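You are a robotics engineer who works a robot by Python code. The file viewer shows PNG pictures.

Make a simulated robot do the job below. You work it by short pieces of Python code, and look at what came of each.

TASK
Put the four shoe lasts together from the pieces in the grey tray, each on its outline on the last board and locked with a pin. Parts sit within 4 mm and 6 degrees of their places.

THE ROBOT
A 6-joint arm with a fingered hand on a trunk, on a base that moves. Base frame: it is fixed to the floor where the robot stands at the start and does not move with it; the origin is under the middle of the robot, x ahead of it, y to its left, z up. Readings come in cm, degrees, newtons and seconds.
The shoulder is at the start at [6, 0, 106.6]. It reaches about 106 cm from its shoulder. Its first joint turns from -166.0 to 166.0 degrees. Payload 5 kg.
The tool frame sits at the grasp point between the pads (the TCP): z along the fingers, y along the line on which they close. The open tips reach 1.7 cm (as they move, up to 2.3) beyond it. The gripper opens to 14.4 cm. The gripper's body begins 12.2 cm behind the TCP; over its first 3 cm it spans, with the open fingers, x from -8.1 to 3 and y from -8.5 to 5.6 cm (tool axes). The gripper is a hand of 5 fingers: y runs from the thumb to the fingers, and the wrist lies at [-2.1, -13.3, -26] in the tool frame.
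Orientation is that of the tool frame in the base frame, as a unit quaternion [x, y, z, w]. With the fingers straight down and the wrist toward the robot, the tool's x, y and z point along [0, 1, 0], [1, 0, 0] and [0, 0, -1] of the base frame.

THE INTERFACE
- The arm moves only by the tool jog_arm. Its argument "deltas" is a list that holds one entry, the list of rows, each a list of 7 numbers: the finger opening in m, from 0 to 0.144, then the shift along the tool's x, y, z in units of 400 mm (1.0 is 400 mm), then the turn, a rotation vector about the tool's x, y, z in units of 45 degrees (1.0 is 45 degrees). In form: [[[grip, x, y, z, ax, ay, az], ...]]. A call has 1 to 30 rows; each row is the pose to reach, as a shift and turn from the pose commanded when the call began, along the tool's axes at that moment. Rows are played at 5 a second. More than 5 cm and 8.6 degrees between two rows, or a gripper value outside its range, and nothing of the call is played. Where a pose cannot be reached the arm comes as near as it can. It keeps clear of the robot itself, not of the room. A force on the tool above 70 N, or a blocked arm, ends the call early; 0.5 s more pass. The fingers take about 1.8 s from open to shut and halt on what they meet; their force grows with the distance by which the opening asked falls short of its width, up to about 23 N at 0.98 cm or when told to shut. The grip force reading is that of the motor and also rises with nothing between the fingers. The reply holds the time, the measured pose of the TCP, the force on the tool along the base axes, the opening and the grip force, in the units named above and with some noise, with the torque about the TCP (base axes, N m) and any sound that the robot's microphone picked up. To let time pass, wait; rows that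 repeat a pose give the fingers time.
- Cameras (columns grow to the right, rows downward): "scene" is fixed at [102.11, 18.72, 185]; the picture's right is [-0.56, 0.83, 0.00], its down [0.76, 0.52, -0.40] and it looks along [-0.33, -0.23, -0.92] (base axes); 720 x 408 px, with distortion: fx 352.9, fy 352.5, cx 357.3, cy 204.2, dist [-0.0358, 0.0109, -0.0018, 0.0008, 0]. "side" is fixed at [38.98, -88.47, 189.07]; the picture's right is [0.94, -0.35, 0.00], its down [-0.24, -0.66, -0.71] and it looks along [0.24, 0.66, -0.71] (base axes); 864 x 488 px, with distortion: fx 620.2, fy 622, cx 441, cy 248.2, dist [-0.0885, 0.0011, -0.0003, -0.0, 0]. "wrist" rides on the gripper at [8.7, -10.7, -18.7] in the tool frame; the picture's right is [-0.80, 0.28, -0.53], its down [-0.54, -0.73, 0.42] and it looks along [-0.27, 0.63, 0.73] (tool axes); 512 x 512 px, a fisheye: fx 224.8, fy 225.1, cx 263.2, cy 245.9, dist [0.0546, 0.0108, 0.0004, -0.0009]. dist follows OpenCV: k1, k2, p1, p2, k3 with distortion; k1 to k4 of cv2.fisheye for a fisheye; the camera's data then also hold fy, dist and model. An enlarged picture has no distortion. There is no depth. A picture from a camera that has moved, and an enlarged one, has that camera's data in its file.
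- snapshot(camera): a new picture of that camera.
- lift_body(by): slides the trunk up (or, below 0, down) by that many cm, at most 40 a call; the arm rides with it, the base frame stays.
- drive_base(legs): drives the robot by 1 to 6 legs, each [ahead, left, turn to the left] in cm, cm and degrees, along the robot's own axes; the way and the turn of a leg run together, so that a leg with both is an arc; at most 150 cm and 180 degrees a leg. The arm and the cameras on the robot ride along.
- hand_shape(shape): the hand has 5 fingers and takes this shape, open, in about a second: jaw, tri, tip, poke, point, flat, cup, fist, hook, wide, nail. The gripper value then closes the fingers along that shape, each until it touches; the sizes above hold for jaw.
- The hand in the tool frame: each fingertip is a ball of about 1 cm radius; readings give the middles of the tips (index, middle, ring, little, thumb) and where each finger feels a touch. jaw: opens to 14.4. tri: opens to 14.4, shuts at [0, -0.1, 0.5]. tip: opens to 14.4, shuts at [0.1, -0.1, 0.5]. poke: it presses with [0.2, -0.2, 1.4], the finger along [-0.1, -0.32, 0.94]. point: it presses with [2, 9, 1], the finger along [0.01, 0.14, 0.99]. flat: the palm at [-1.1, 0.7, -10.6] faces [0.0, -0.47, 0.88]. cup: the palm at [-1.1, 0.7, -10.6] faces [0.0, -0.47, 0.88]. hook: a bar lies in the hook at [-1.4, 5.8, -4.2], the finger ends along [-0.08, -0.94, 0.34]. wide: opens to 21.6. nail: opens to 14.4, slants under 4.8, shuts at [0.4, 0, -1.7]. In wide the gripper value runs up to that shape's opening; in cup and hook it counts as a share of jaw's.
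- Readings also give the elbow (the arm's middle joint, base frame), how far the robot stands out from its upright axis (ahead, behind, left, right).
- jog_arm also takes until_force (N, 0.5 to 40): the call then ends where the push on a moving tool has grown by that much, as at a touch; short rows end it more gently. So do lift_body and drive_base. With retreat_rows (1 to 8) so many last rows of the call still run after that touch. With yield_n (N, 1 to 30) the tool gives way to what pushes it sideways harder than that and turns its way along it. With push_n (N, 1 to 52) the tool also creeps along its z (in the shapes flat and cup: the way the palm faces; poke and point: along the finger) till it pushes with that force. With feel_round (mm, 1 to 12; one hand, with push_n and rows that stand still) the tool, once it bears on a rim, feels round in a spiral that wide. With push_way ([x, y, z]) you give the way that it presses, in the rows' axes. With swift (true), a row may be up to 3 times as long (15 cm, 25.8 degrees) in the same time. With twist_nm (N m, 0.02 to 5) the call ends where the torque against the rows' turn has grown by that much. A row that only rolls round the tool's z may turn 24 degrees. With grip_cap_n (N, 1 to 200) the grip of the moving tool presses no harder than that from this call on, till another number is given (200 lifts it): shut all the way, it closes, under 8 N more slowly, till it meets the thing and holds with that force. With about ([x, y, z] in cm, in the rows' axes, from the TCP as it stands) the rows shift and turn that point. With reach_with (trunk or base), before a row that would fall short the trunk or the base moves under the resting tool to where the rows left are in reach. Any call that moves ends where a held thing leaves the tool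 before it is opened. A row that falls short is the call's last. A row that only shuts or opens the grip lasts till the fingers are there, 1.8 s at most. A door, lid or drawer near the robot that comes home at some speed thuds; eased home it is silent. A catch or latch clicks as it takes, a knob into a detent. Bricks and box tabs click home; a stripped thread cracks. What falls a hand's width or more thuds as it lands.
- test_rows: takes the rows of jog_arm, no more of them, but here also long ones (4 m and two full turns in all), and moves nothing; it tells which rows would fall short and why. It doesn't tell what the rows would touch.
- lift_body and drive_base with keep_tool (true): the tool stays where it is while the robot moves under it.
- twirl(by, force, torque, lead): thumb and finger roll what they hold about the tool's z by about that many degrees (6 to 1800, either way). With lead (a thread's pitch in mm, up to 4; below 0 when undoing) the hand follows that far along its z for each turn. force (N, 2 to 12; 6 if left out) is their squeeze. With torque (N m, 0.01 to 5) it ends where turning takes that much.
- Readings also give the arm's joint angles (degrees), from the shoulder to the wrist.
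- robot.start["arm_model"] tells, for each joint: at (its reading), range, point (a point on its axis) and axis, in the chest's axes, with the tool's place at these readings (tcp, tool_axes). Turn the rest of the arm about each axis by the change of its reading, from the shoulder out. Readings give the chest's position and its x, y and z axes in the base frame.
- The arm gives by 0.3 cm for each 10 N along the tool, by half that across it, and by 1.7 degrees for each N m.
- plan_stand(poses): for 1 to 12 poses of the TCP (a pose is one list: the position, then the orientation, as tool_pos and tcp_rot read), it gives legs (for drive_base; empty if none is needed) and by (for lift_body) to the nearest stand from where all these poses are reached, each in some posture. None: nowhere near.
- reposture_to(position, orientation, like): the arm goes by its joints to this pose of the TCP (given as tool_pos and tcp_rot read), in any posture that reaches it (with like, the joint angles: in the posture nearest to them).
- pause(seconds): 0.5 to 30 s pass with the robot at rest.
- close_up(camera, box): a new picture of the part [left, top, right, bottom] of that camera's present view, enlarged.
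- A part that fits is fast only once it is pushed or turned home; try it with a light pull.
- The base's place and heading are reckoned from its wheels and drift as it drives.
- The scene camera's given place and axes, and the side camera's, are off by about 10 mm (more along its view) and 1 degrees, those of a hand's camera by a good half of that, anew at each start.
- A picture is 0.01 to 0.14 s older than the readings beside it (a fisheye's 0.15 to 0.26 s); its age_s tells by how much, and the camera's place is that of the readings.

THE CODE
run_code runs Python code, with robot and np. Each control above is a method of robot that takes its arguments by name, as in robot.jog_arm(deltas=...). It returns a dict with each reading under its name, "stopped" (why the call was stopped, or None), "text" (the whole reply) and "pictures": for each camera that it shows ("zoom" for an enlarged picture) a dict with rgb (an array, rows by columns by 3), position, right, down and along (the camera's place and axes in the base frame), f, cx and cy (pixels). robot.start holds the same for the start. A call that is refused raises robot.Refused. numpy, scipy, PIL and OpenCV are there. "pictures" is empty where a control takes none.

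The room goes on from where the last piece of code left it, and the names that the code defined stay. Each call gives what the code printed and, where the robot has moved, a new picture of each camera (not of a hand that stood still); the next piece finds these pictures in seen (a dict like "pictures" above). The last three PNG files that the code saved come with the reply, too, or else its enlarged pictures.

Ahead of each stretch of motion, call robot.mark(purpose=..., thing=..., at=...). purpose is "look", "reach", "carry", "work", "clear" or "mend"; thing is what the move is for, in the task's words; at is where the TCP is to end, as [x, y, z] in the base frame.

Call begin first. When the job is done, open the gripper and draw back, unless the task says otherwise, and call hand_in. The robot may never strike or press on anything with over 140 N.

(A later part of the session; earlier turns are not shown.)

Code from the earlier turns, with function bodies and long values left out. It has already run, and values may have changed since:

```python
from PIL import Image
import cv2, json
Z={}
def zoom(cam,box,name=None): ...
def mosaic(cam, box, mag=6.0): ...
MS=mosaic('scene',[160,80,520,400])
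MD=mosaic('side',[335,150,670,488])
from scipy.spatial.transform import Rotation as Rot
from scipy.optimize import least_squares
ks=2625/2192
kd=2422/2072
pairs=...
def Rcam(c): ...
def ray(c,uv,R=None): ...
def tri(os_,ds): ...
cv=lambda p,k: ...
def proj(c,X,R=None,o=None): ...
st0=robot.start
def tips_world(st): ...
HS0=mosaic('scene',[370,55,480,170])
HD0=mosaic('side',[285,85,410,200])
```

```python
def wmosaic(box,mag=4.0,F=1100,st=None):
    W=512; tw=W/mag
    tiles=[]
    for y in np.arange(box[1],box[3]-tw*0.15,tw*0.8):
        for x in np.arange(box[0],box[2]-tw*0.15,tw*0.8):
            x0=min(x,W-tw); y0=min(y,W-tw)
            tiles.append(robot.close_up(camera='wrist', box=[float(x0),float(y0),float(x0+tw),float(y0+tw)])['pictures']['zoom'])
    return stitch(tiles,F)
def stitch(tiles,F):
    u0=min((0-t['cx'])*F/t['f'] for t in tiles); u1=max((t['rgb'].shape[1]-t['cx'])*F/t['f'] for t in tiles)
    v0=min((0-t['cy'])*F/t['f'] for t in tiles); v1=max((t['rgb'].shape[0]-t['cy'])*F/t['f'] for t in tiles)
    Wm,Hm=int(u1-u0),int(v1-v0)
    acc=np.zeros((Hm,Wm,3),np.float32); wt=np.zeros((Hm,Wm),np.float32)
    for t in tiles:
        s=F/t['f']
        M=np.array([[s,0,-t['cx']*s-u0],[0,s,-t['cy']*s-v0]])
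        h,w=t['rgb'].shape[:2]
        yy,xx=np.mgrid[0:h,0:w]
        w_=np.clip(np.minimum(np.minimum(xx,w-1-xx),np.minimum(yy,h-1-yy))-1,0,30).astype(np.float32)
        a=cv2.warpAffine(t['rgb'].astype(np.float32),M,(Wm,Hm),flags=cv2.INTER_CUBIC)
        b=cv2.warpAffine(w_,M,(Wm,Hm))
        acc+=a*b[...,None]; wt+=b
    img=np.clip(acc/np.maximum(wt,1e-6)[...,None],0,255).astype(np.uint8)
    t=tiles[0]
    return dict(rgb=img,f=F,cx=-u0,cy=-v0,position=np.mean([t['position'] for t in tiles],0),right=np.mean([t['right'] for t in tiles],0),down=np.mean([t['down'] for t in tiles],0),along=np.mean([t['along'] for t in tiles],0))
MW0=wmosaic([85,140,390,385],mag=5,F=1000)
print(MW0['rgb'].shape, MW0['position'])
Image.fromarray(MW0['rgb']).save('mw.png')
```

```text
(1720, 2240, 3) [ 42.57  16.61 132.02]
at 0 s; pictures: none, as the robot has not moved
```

View /workdir/runs/start0/mw.png

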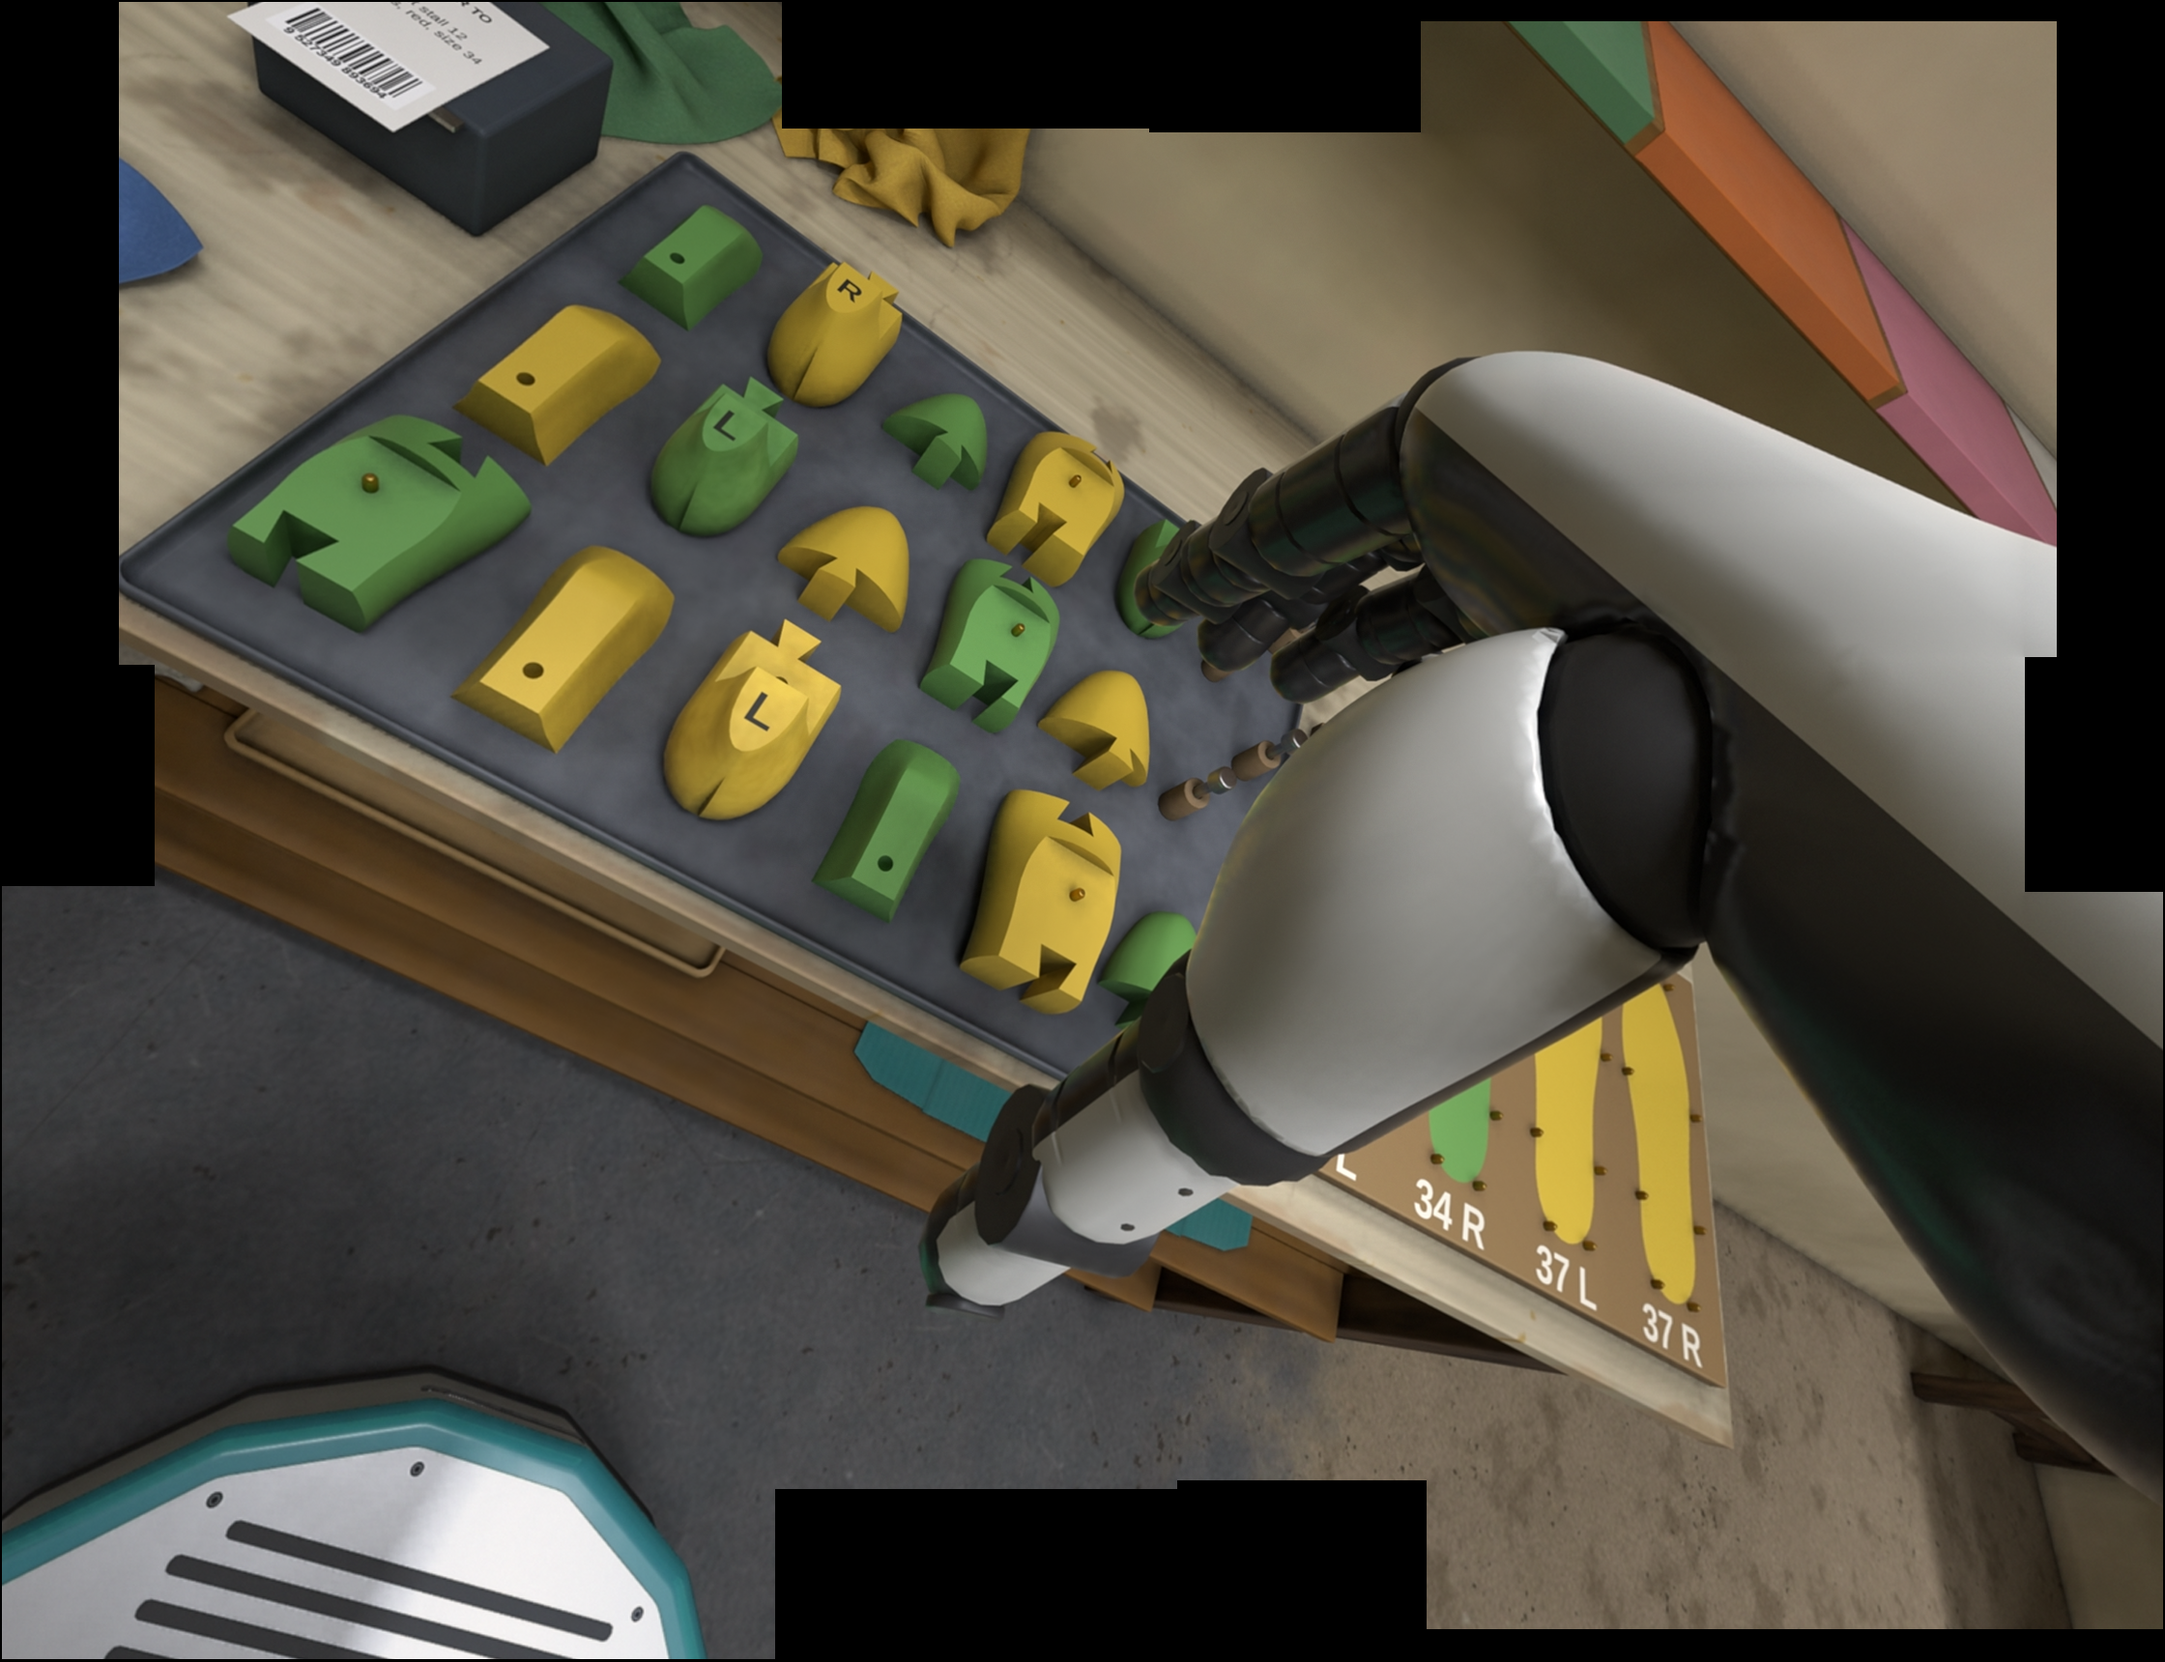

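```python
kw=2240/2188
OBS=[]  # (cam, normalized xy, point name, sigma(rad), toolpose or None)
def nrm(c,uv): return np.array([(uv[0]-c['cx'])/c['f'],(uv[1]-c['cy'])/c['f']])
def pose_of(st): return (np.array(st['tool_pos'],float),Rot.from_quat(st['tcp_rot']).as_matrix())
P0=pose_of(st0)
# the quaternion has 3 digits only; take the tool's pose at the start from it
def addobs(cam,c,uv,name,pose=None,sig=1.0): OBS.append((cam,nrm(c,uv),name,sig/c['f'],pose))
for n,(a,b) in pairs.items():
    addobs('scene',MS,cv(a,ks),n); addobs('side',MD,cv(b,kd),n,sig=1.5)
for n,a in dict(c1=(511,242),c3=(444,287),d0=(431,192),d1=(389,163),d2=(393,254),d3=(319,206),d4=(315,352),d5=(223,287),d7=(140,411)).items(): addobs('scene',MS,cv(a,ks),n)
addobs('side',MD,cv((1283,1772),kd),'d4',sig=3); addobs('side',MD,cv((1004,1757),kd),'c3',sig=3)
for n,a in dict(gcB=(684,261),ycB=(531,383),ycA=(539,677),gcA=(895,872),dgB=(374,488),dyB=(1086,486),dgA=(1029,636),dyA=(1089,904),b0=(1452,1171),b1=(1495,1198),b3=(1511,1127),c0=(1566,1239),c1=(1606,1259),c2=(1552,1144),c3=(1616,1183),c5=(1623,1069),d0=(1675,1298),d1=(1711,1321),d2=(1658,1208),d3=(1717,1244),d4=(1645,1082),d5=(1713,1130)).items():
    addobs('wrist',MW0,cv(a,kw),n,P0,sig=1.2)
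for n,a,b in (('H1',(466.5,113),(237,147)),('H2',(533.5,147),(217,104)),('H3',(416,201),(331,179)),('H4',(482,234.5),(312,135))):
    addobs('scene',HS0,a,n,P0); addobs('side',HD0,b,n,P0,sig=1.5)
KN={'Kth':np.array(st0['fingertips'][4]),'Kix':np.array(st0['fingertips'][0]),'Kli':np.array(st0['fingertips'][3])}
addobs('side',HD0,(127,620),'Kth',P0,sig=6); addobs('scene',HS0,(305,690),'Kix',P0,sig=6); addobs('scene',HS0,(161,551),'Kli',P0,sig=6); addobs('side',HD0,(662,540),'Kli',P0,sig=10)
addobs('wrist',MW0,cv((985,1268),kw),'Kth',P0,sig=12); addobs('wrist',MW0,cv((1178,598),kw),'Kix',P0,sig=8)
C0={'scene':(MS['position'].copy(),Rcam(MS)),'side':(MD['position'].copy(),Rcam(MD))}
w=robot.start['pictures']['wrist']
C0['wrist']=(P0[1].T@(w['position']-P0[0]), Rcam(w)@P0[1])
print(C0['wrist'])
CAM={k:v for k,v in C0.items()}
PT={}
def campose(cam,pose,CC=None):
    o,R=(CC or CAM)[cam]
    if cam=='wrist': return pose[0]+pose[1]@o, R@pose[1].T
    return o,R
def BA(verbose=True):
    names=sorted({o[2] for o in OBS if o[2][0]!='K'})
    X0=[]
    for n in names:
        if n in PT: X0.append(PT[n]); continue
        os_,ds=[],[]
        for cam,xy,nn,s,pose in OBS:
            if nn!=n: continue
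            o,R=campose(cam,pose); d=R.T@np.r_[xy,1]; d/=np.linalg.norm(d)
            if n[0]=='H': o=pose[1].T@(o-pose[0]); d=pose[1].T@d
            os_.append(o); ds.append(d)
        X0.append(tri(os_,ds)[0] if len(os_)>1 else os_[0]+ds[0]*(86.3-os_[0][2])/ds[0][2])
    idx={n:i for i,n in enumerate(names)}
    studs=[idx[n] for n in names if len(n)==2 and n[0] in 'abcd']
    pins=[idx[n] for n in ('p1','p2','p3','p4')]
    cams=['scene','side','wrist']
    def unpack(x):
        CC={c:(C0[c][0]+x[6*i:6*i+3],Rot.from_rotvec(x[6*i+3:6*i+6]).as_matrix()@C0[c][1]) for i,c in enumerate(cams)}
        return CC,x[18:].reshape(-1,3)
    def res(x):
        CC,X=unpack(x); r=[]
        for cam,xy,n,s,pose in OBS:
            p=KN[n] if n[0]=='K' else X[idx[n]]
            if n[0] in 'HK': p=pose[0]+pose[1]@p
            o,R=campose(cam,pose,CC); q=R@(p-o)
            r.append((q[:2]/q[2]-xy)/s)
        r=list(np.concatenate(r))
        z=X[studs,2]; r+=list((z-z.mean())/0.04)
        z=X[pins,2]; r+=list((z-z.mean())/0.05)
        for i,k in enumerate((1,1,.6)):
            r+=list(x[6*i:6*i+3]/(0.7*k))+list(x[6*i+3:6*i+6]/np.radians(0.7*k))
        for a,b in (('gcA','gcB'),('ycA','ycB'),('yhL','yhR'),('ghL','ghR'),('dyA','dyB'),('dgA','dgB')): r.append((X[idx[a],2]-X[idx[b],2])/0.05)
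        return np.array(r)
    x0=np.r_[np.zeros(18),np.ravel(X0)]
    s=least_squares(res,x0,loss='soft_l1',f_scale=2,x_scale='jac')
    CC,X=unpack(s.x); CAM.update(CC); PT.update(zip(names,X))
    r=res(s.x)
    if verbose:
        print('rms',np.sqrt(np.mean(r**2)).round(2))
        for i,c in enumerate(cams): print(c,s.x[6*i:6*i+3].round(2),np.degrees(s.x[6*i+3:6*i+6]).round(2))
        for i,o in enumerate(OBS):
            if np.abs(r[2*i:2*i+2]).max()>2 : print(o[0],o[2],r[2*i:2*i+2].round(1))
        cov=np.linalg.inv(s.jac.T@s.jac); print('sd of a4',np.sqrt(np.diag(cov))[18+3*idx['a4']:21+3*idx['a4']].round(2))
BA()
for n in PT: print(n,PT[n].round(2),end='; ')
```

```text
(array([  8.69, -10.72, -18.8 ]), array([[-0.79550402,  0.28380981, -0.53537402],
       [-0.5433048 , -0.72530348,  0.42279398],
       [-0.26831556,  0.62720559,  0.73117707]]))
rms 0.28
scene [-0.35 -0.11 -1.15] [ 0.79 -0.19  0.45]
side [-0.33 -0.56  0.32] [0.14 0.38 0.01]
wrist [0.14 0.2  0.11] [ 0.39 -0.16  0.17]
sd of a4 [0.2  0.2  0.23]
H1 [ -3.04  -2.6  -17.81]; H2 [ -0.6   -2.64 -17.79]; H3 [ -3.02  -0.04 -16.14]; H4 [ -0.59  -0.04 -16.19]; a0 [ 62.67 -23.21  83.57]; a1 [ 62.85 -27.14  83.59]; a2 [ 67.62 -21.92  83.58]; a3 [ 67.61 -28.24  83.57]; a4 [ 75.35 -21.34  83.59]; a5 [ 75.55 -29.24  83.59]; a6 [ 84.35 -23.43  83.58]; a7 [ 84.62 -27.64  83.6 ]; b0 [ 62.84 -34.43  83.58]; b1 [ 62.65 -38.33  83.59]; b2 [ 67.58 -33.3   83.58]; b3 [ 67.58 -39.62  83.57]; b4 [ 75.56 -32.37  83.57]; b5 [ 75.32 -40.26  83.59]; b6 [ 84.61 -33.98  83.58]; b7 [ 84.3  -38.17  83.58]; c0 [ 62.63 -45.17  83.59]; c1 [ 62.76 -49.23  83.59]; c2 [ 68.09 -43.72  83.58]; c3 [ 68.04 -50.5   83.59]; c4 [ 76.45 -43.09  83.58]; c5 [ 76.64 -51.53  83.59]; c6 [ 86.43 -45.46  83.59]; c7 [ 86.61 -49.82  83.58]; d0 [ 62.75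 -56.45  83.59]; d1 [ 62.6  -60.45  83.58]; d2 [ 68.02 -55.11  83.58]; d3 [ 67.99 -61.91  83.58]; d4 [ 76.66 -54.12  83.58]; d5 [ 76.45 -62.62  83.58]; d6 [ 86.62 -55.88  83.58]; d7 [ 86.38 -60.27  83.58]; dgA [77.17  6.17 86.87]; dgB [64.39 34.6  86.88]; dyA [64.32 -2.96 87.23]; dyB [89.98  7.2  87.22]; gcA [61.32  6.73 85.67]; gcB [86.95 33.98 85.67]; ghL [78.76 24.94 86.47]; ghR [91.51 -2.5  86.47]; p1 [75.33 -9.28 88.56]; p2 [ 81.33 -13.9   88.57]; p3 [87.32 -9.31 88.59]; p4 [ 93.3  -13.93  88.57]; ycA [61.05 24.88 85.97]; ycB [73.85 34.13 85.97]; yhL [66.14 15.81 86.83]; yhR [91.81 24.91 86.83];
at 0 s; pictures: none, as the robot has not moved
```

```python
def fix(c,cam,pose=None):
    o,R=campose(cam,pose); d=dict(c); d['position']=o; d['right'],d['down'],d['along']=R; d['cam']=cam; d['pose']=pose; return d
S=fix(MS,'scene'); D=fix(MD,'side'); W0=fix(MW0,'wrist',P0)
def ortho(c,x0,x1,y0,y1,z,s=20):
    # picture: up = +x, right = -y
    xs=x1-(np.arange(int((x1-x0)*s))+.5)/s; ys=y1-(np.arange(int((y1-y0)*s))+.5)/s
    Y,X=np.meshgrid(ys,xs); P=np.c_[X.ravel(),Y.ravel(),np.full(X.size,z)]
    uv=proj(c,P).astype(np.float32).reshape(*X.shape,2)
    return cv2.remap(c['rgb'],uv[...,0],uv[...,1],cv2.INTER_CUBIC)
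def T2(a,b,ca=None,cb=None):
    ca=ca or S; cb=cb or D
    return tri([ca['position'],cb['position']],[ray(ca,a),ray(cb,b)])
def onz(c,uv,z):
    d=ray(c,uv); return c['position']+d*(z-c['position'][2])/d[2]
def sweep(x0,x1,y0,y1,zs,a=S,b=D):
    out=[]
    for z in zs:
        A=cv2.cvtColor(ortho(a,x0,x1,y0,y1,z),cv2.COLOR_RGB2GRAY).astype(np.float32);B=cv2.cvtColor(ortho(b,x0,x1,y0,y1,z),cv2.COLOR_RGB2GRAY).astype(np.float32)
        A=cv2.GaussianBlur(A,(0,0),1)-cv2.GaussianBlur(A,(0,0),8);B=cv2.GaussianBlur(B,(0,0),1)-cv2.GaussianBlur(B,(0,0),8)
        out.append(np.corrcoef(A.ravel(),B.ravel())[0,1])
    return zs[np.argmax(out)].round(2),round(max(out),2)
print('board text',sweep(58.5,62,-45,-22,np.arange(82,84.5,.05)))
print('board outline',sweep(77,83,-52,-22,np.arange(82,84.5,.05)))
print('tray',sweep(67,73,-15,-10,np.arange(80,84.5,.05)),sweep(77,85,-8,-7,np.arange(80,84.5,.05)))
print('table',sweep(90,96,-45,-20,np.arange(80,84.5,.05)))
print('shelf',T2(cv((571,905),ks),cv((0,0),kd)) if 0 else '', T2(cv((152,598),ks),cv((1580,207),kd)))
print('board corner',T2(cv((903,428),ks),cv((453,1115),kd)),T2(cv((609,788),ks),cv((1130,910),kd)))
Image.fromarray(np.hstack([ortho(S,56,92,-66,-17,83.2,20)])).save('o1.png')
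Image.fromarray(np.hstack([ortho(S,56,98,-18,40,84,25)])).save('o2.png')
```

```text
board text (np.float64(83.3), np.float64(0.91))
board outline (np.float64(83.3), np.float64(0.99))
tray (np.float64(83.45), np.float64(0.51)) (np.float64(82.4), np.float64(0.46))
table (np.float64(81.85), np.float64(0.36))
shelf  (array([ 97.84079011, -23.76925636, 121.97759276]), np.float64(0.016220715816644166))
board corner (array([ 58.9274205 , -19.24368372,  83.03670297]), np.float64(0.006649458334203118)) (array([ 88.78130009, -19.25736207,  83.01562277]), np.float64(0.10375580738770068))
at 0 s; pictures: o1.png, o2.png
```

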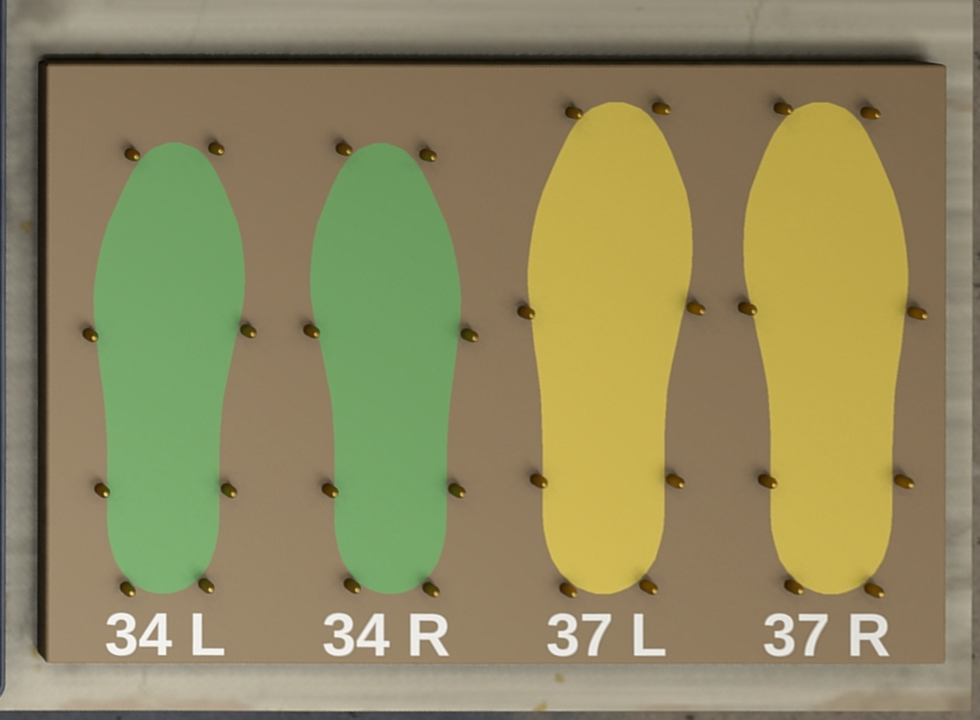

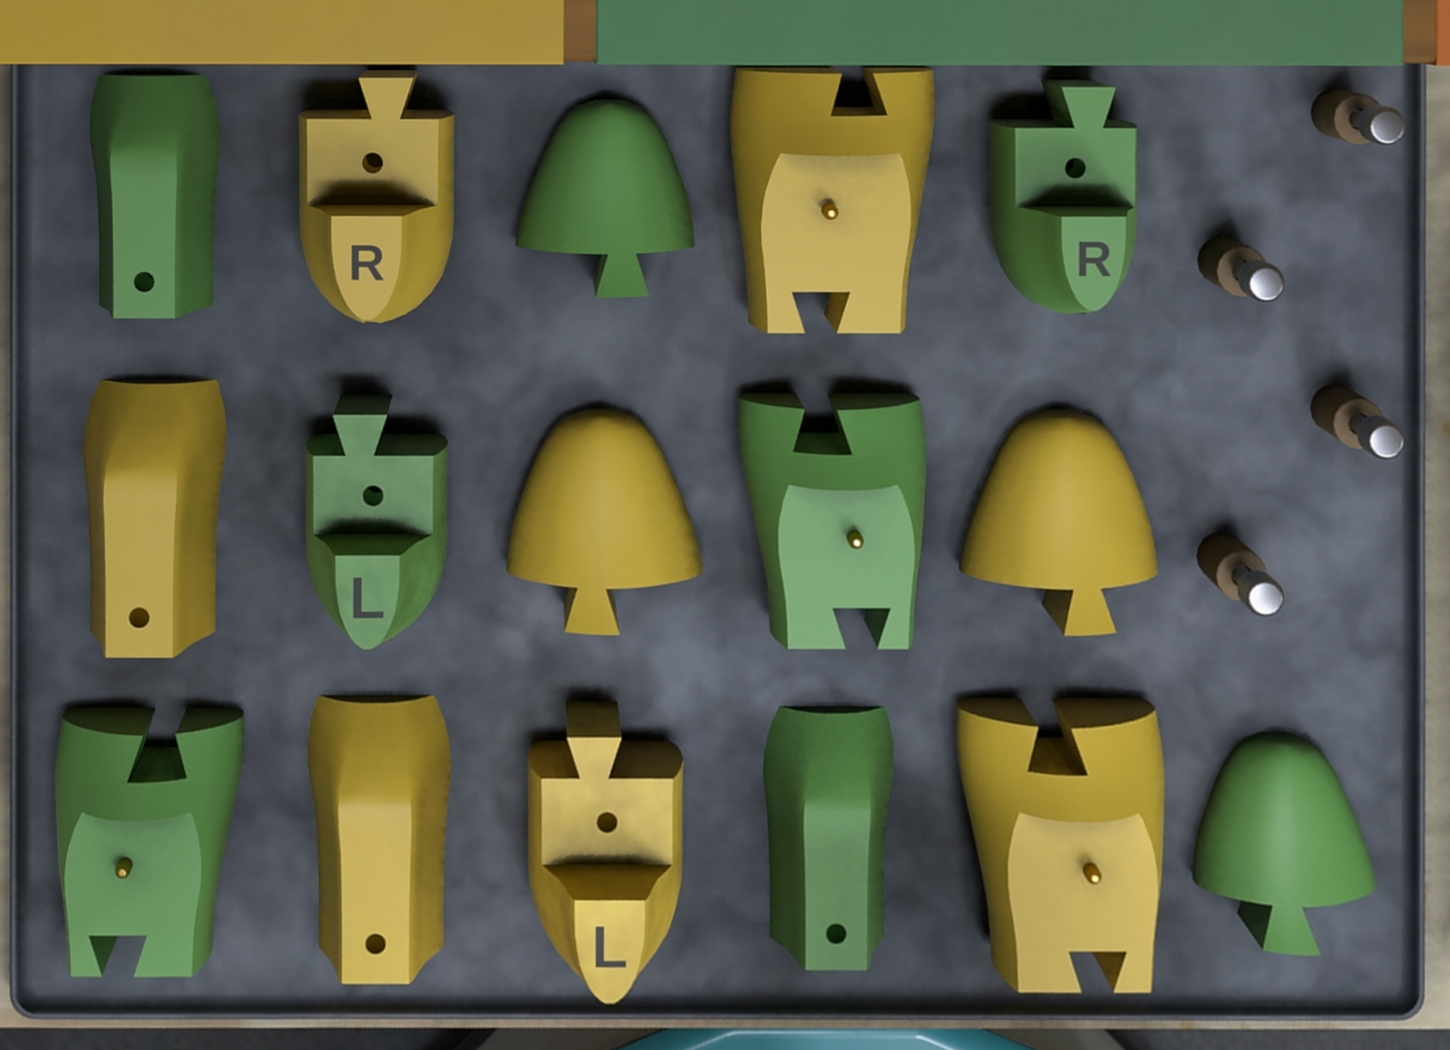

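```python
def ogrid(c,x0,x1,y0,y1,z,s=50,gain=1.0,grid=True,label=''):
    im=np.clip(ortho(c,x0,x1,y0,y1,z,s).astype(np.float32)*gain,0,255).astype(np.uint8)
    if grid:
        for x in range(int(np.ceil(x0)),int(x1)+1):
            v=int(round((x1-x)*s-.5)); cv2.line(im,(0,v),(8,v),(255,255,255),1); cv2.putText(im,str(x),(10,v+4),0,.35,(255,255,255),1)
            for y in range(int(np.ceil(y0)),int(y1)+1):
                u=int(round((y1-y)*s-.5)); 
                if 0<=u<im.shape[1] and 0<=v<im.shape[0]: im[v,max(u-2,0):u+3]=(255,0,0); im[max(v-2,0):v+3,u]=(255,0,0)
        for y in range(int(np.ceil(y0)),int(y1)+1):
            u=int(round((y1-y)*s-.5)); cv2.putText(im,str(y),(u-8,12),0,.35,(255,255,255),1)
    if label: cv2.putText(im,label,(30,im.shape[0]-8),0,.5,(255,255,255),1)
    return im
def save(n,im): Image.fromarray(im).save(n+'.png')
reg={'ghL':(73,85,20,30,86.47),'ghR':(86,98,-7,3,86.47),'yhL':(60,72,11,21,86.83),'yhR':(86,98,20,30,86.83)}
save('h',np.vstack([np.hstack([ogrid(c,*reg[k],s=45,gain=1.2,label=k) for k in reg]) for c in (S,D)]))
reg2={'gmB':(59,72,29,39,86.47),'gmA':(72,85,1.5,11.5,86.47),'ymA':(59,72,-7.5,2.5,86.83),'ymB':(84,97,2,12,86.83)}
save('m',np.vstack([np.hstack([ogrid(c,*reg2[k],s=45,gain=1.2,label=k) for k in reg2]) for c in (S,D)]))
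```

```text
at 0 s; pictures: h.png, m.png
```

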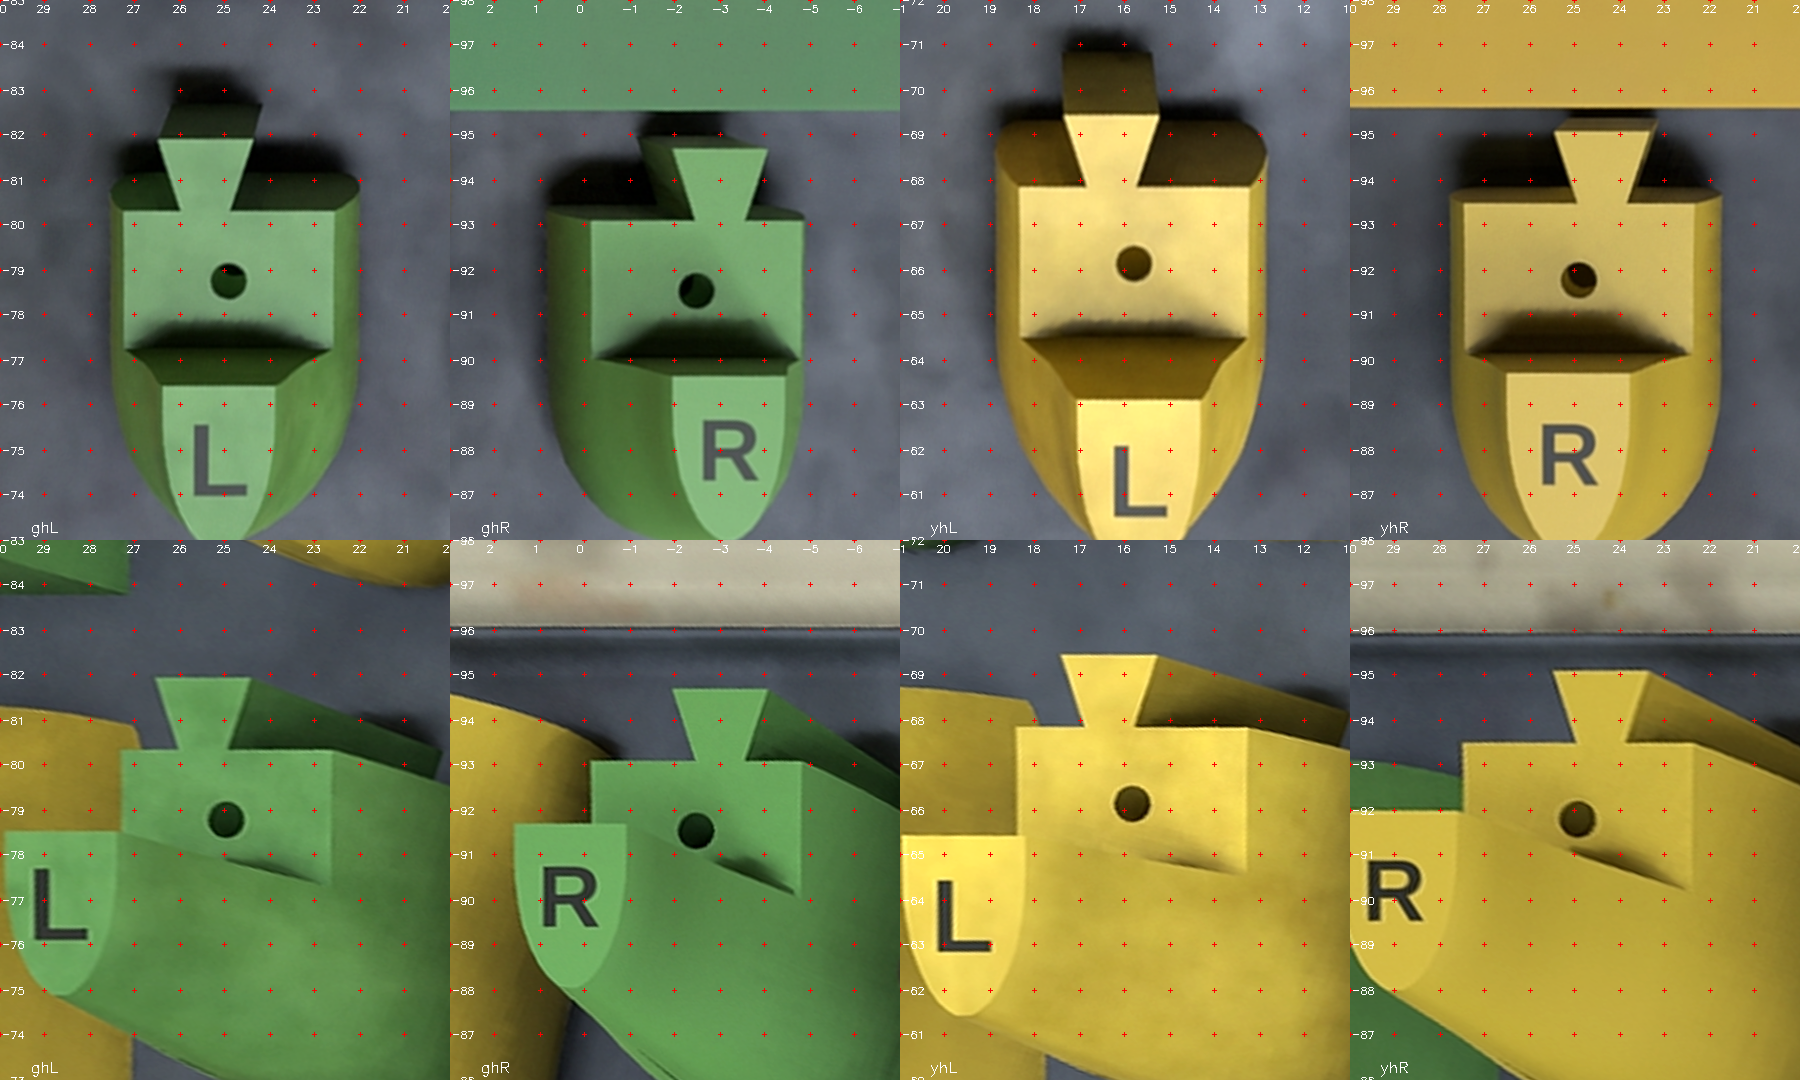

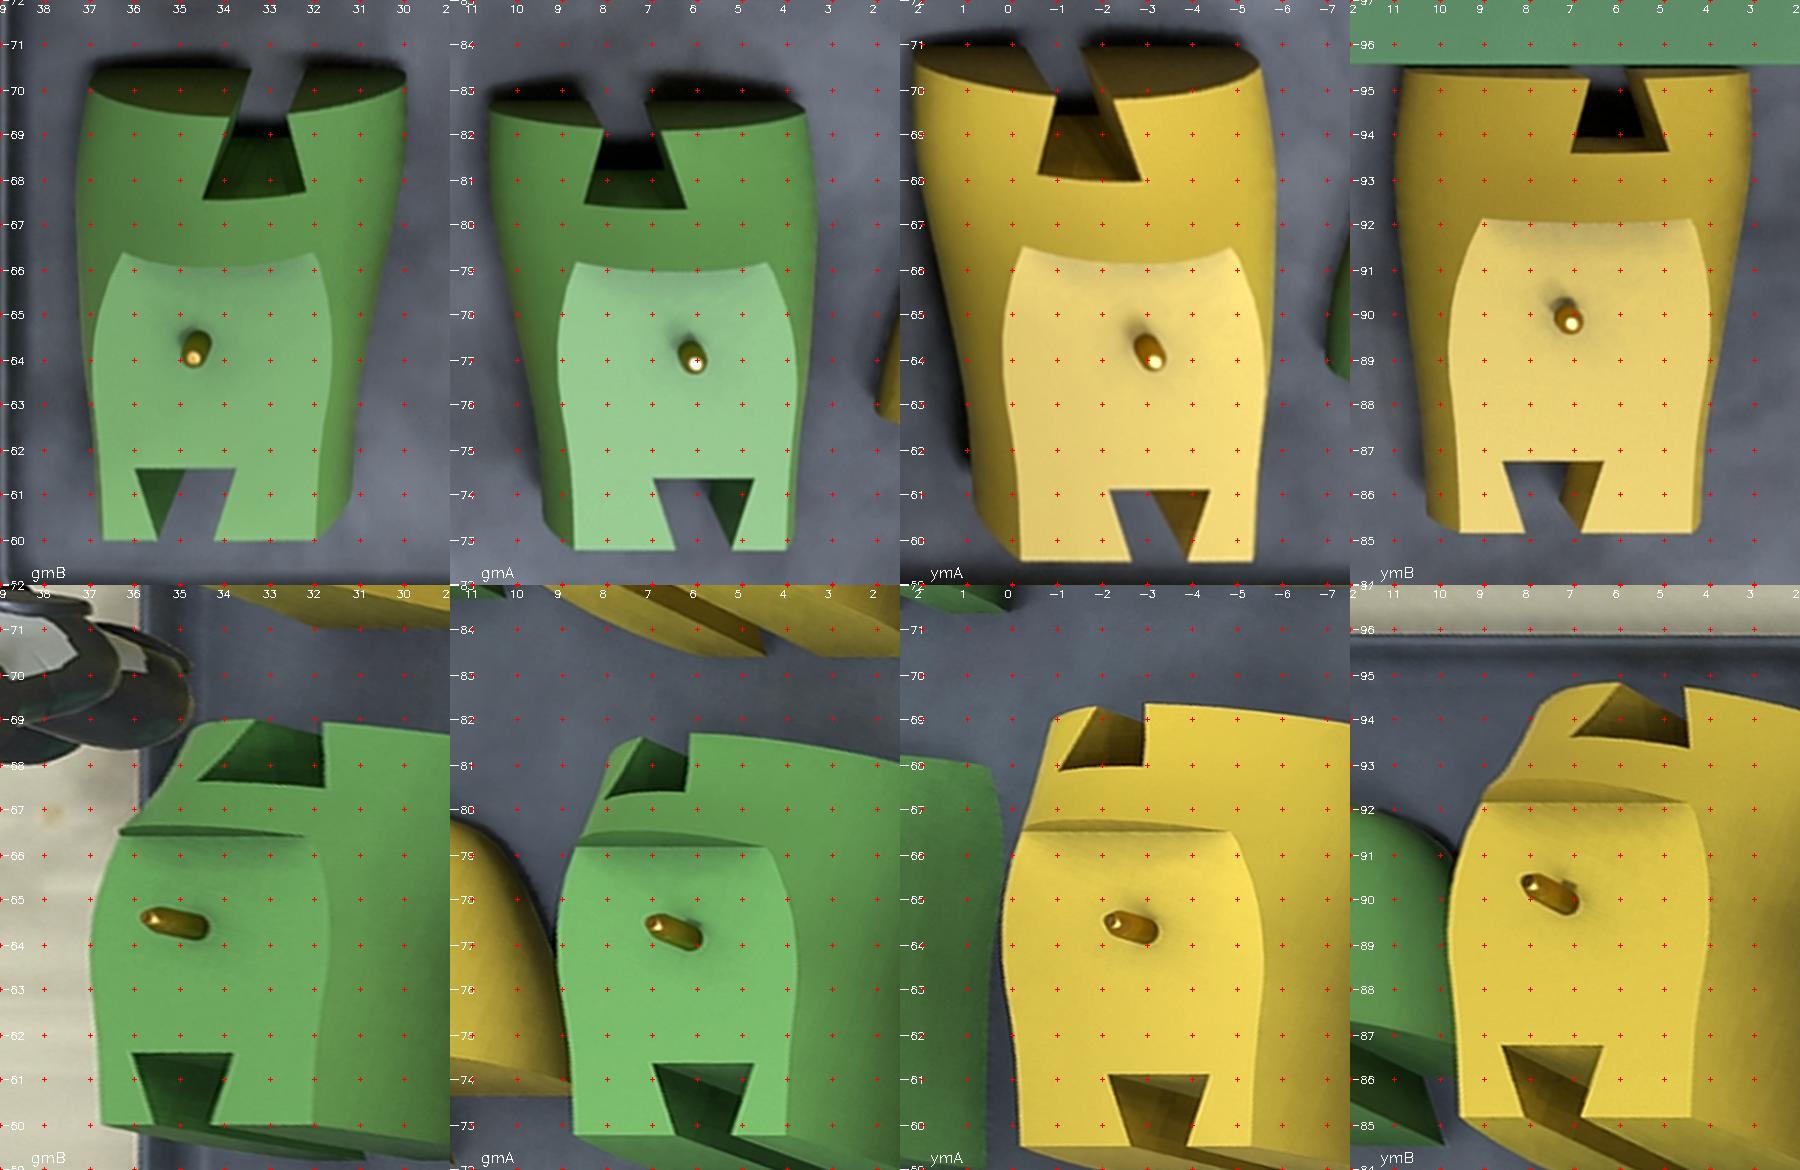

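```python
reg3={'gcA':(59,72,2,11,85.67),'gcB':(84.5,97.5,29,38,85.67),'ycA':(58.5,71.5,20,29,85.97),'ycB':(71.5,84.5,29.5,38.5,85.97)}
save('c',np.vstack([np.hstack([ogrid(c,*reg3[k][:4],z or reg3[k][4],s=45,gain=1.3,label=k) for k in reg3]) for c,z in ((S,None),(S,82.3))]))
reg4={'gtA':(59,71,-16.5,-6.5,82.3),'gtB':(84,96,10.5,20.5,82.3),'ytA':(71,83,-7.5,2.5,82.3),'ytB':(71,83,11,21,82.3)}
save('t',np.vstack([np.hstack([ogrid(c,*reg4[k][:4],z,s=45,gain=1.3,label=k) for k in reg4]) for c,z in ((S,85.6),(D,85.6),(D,82.3))]))
```

```text
at 0 s; pictures: c.png, t.png
```

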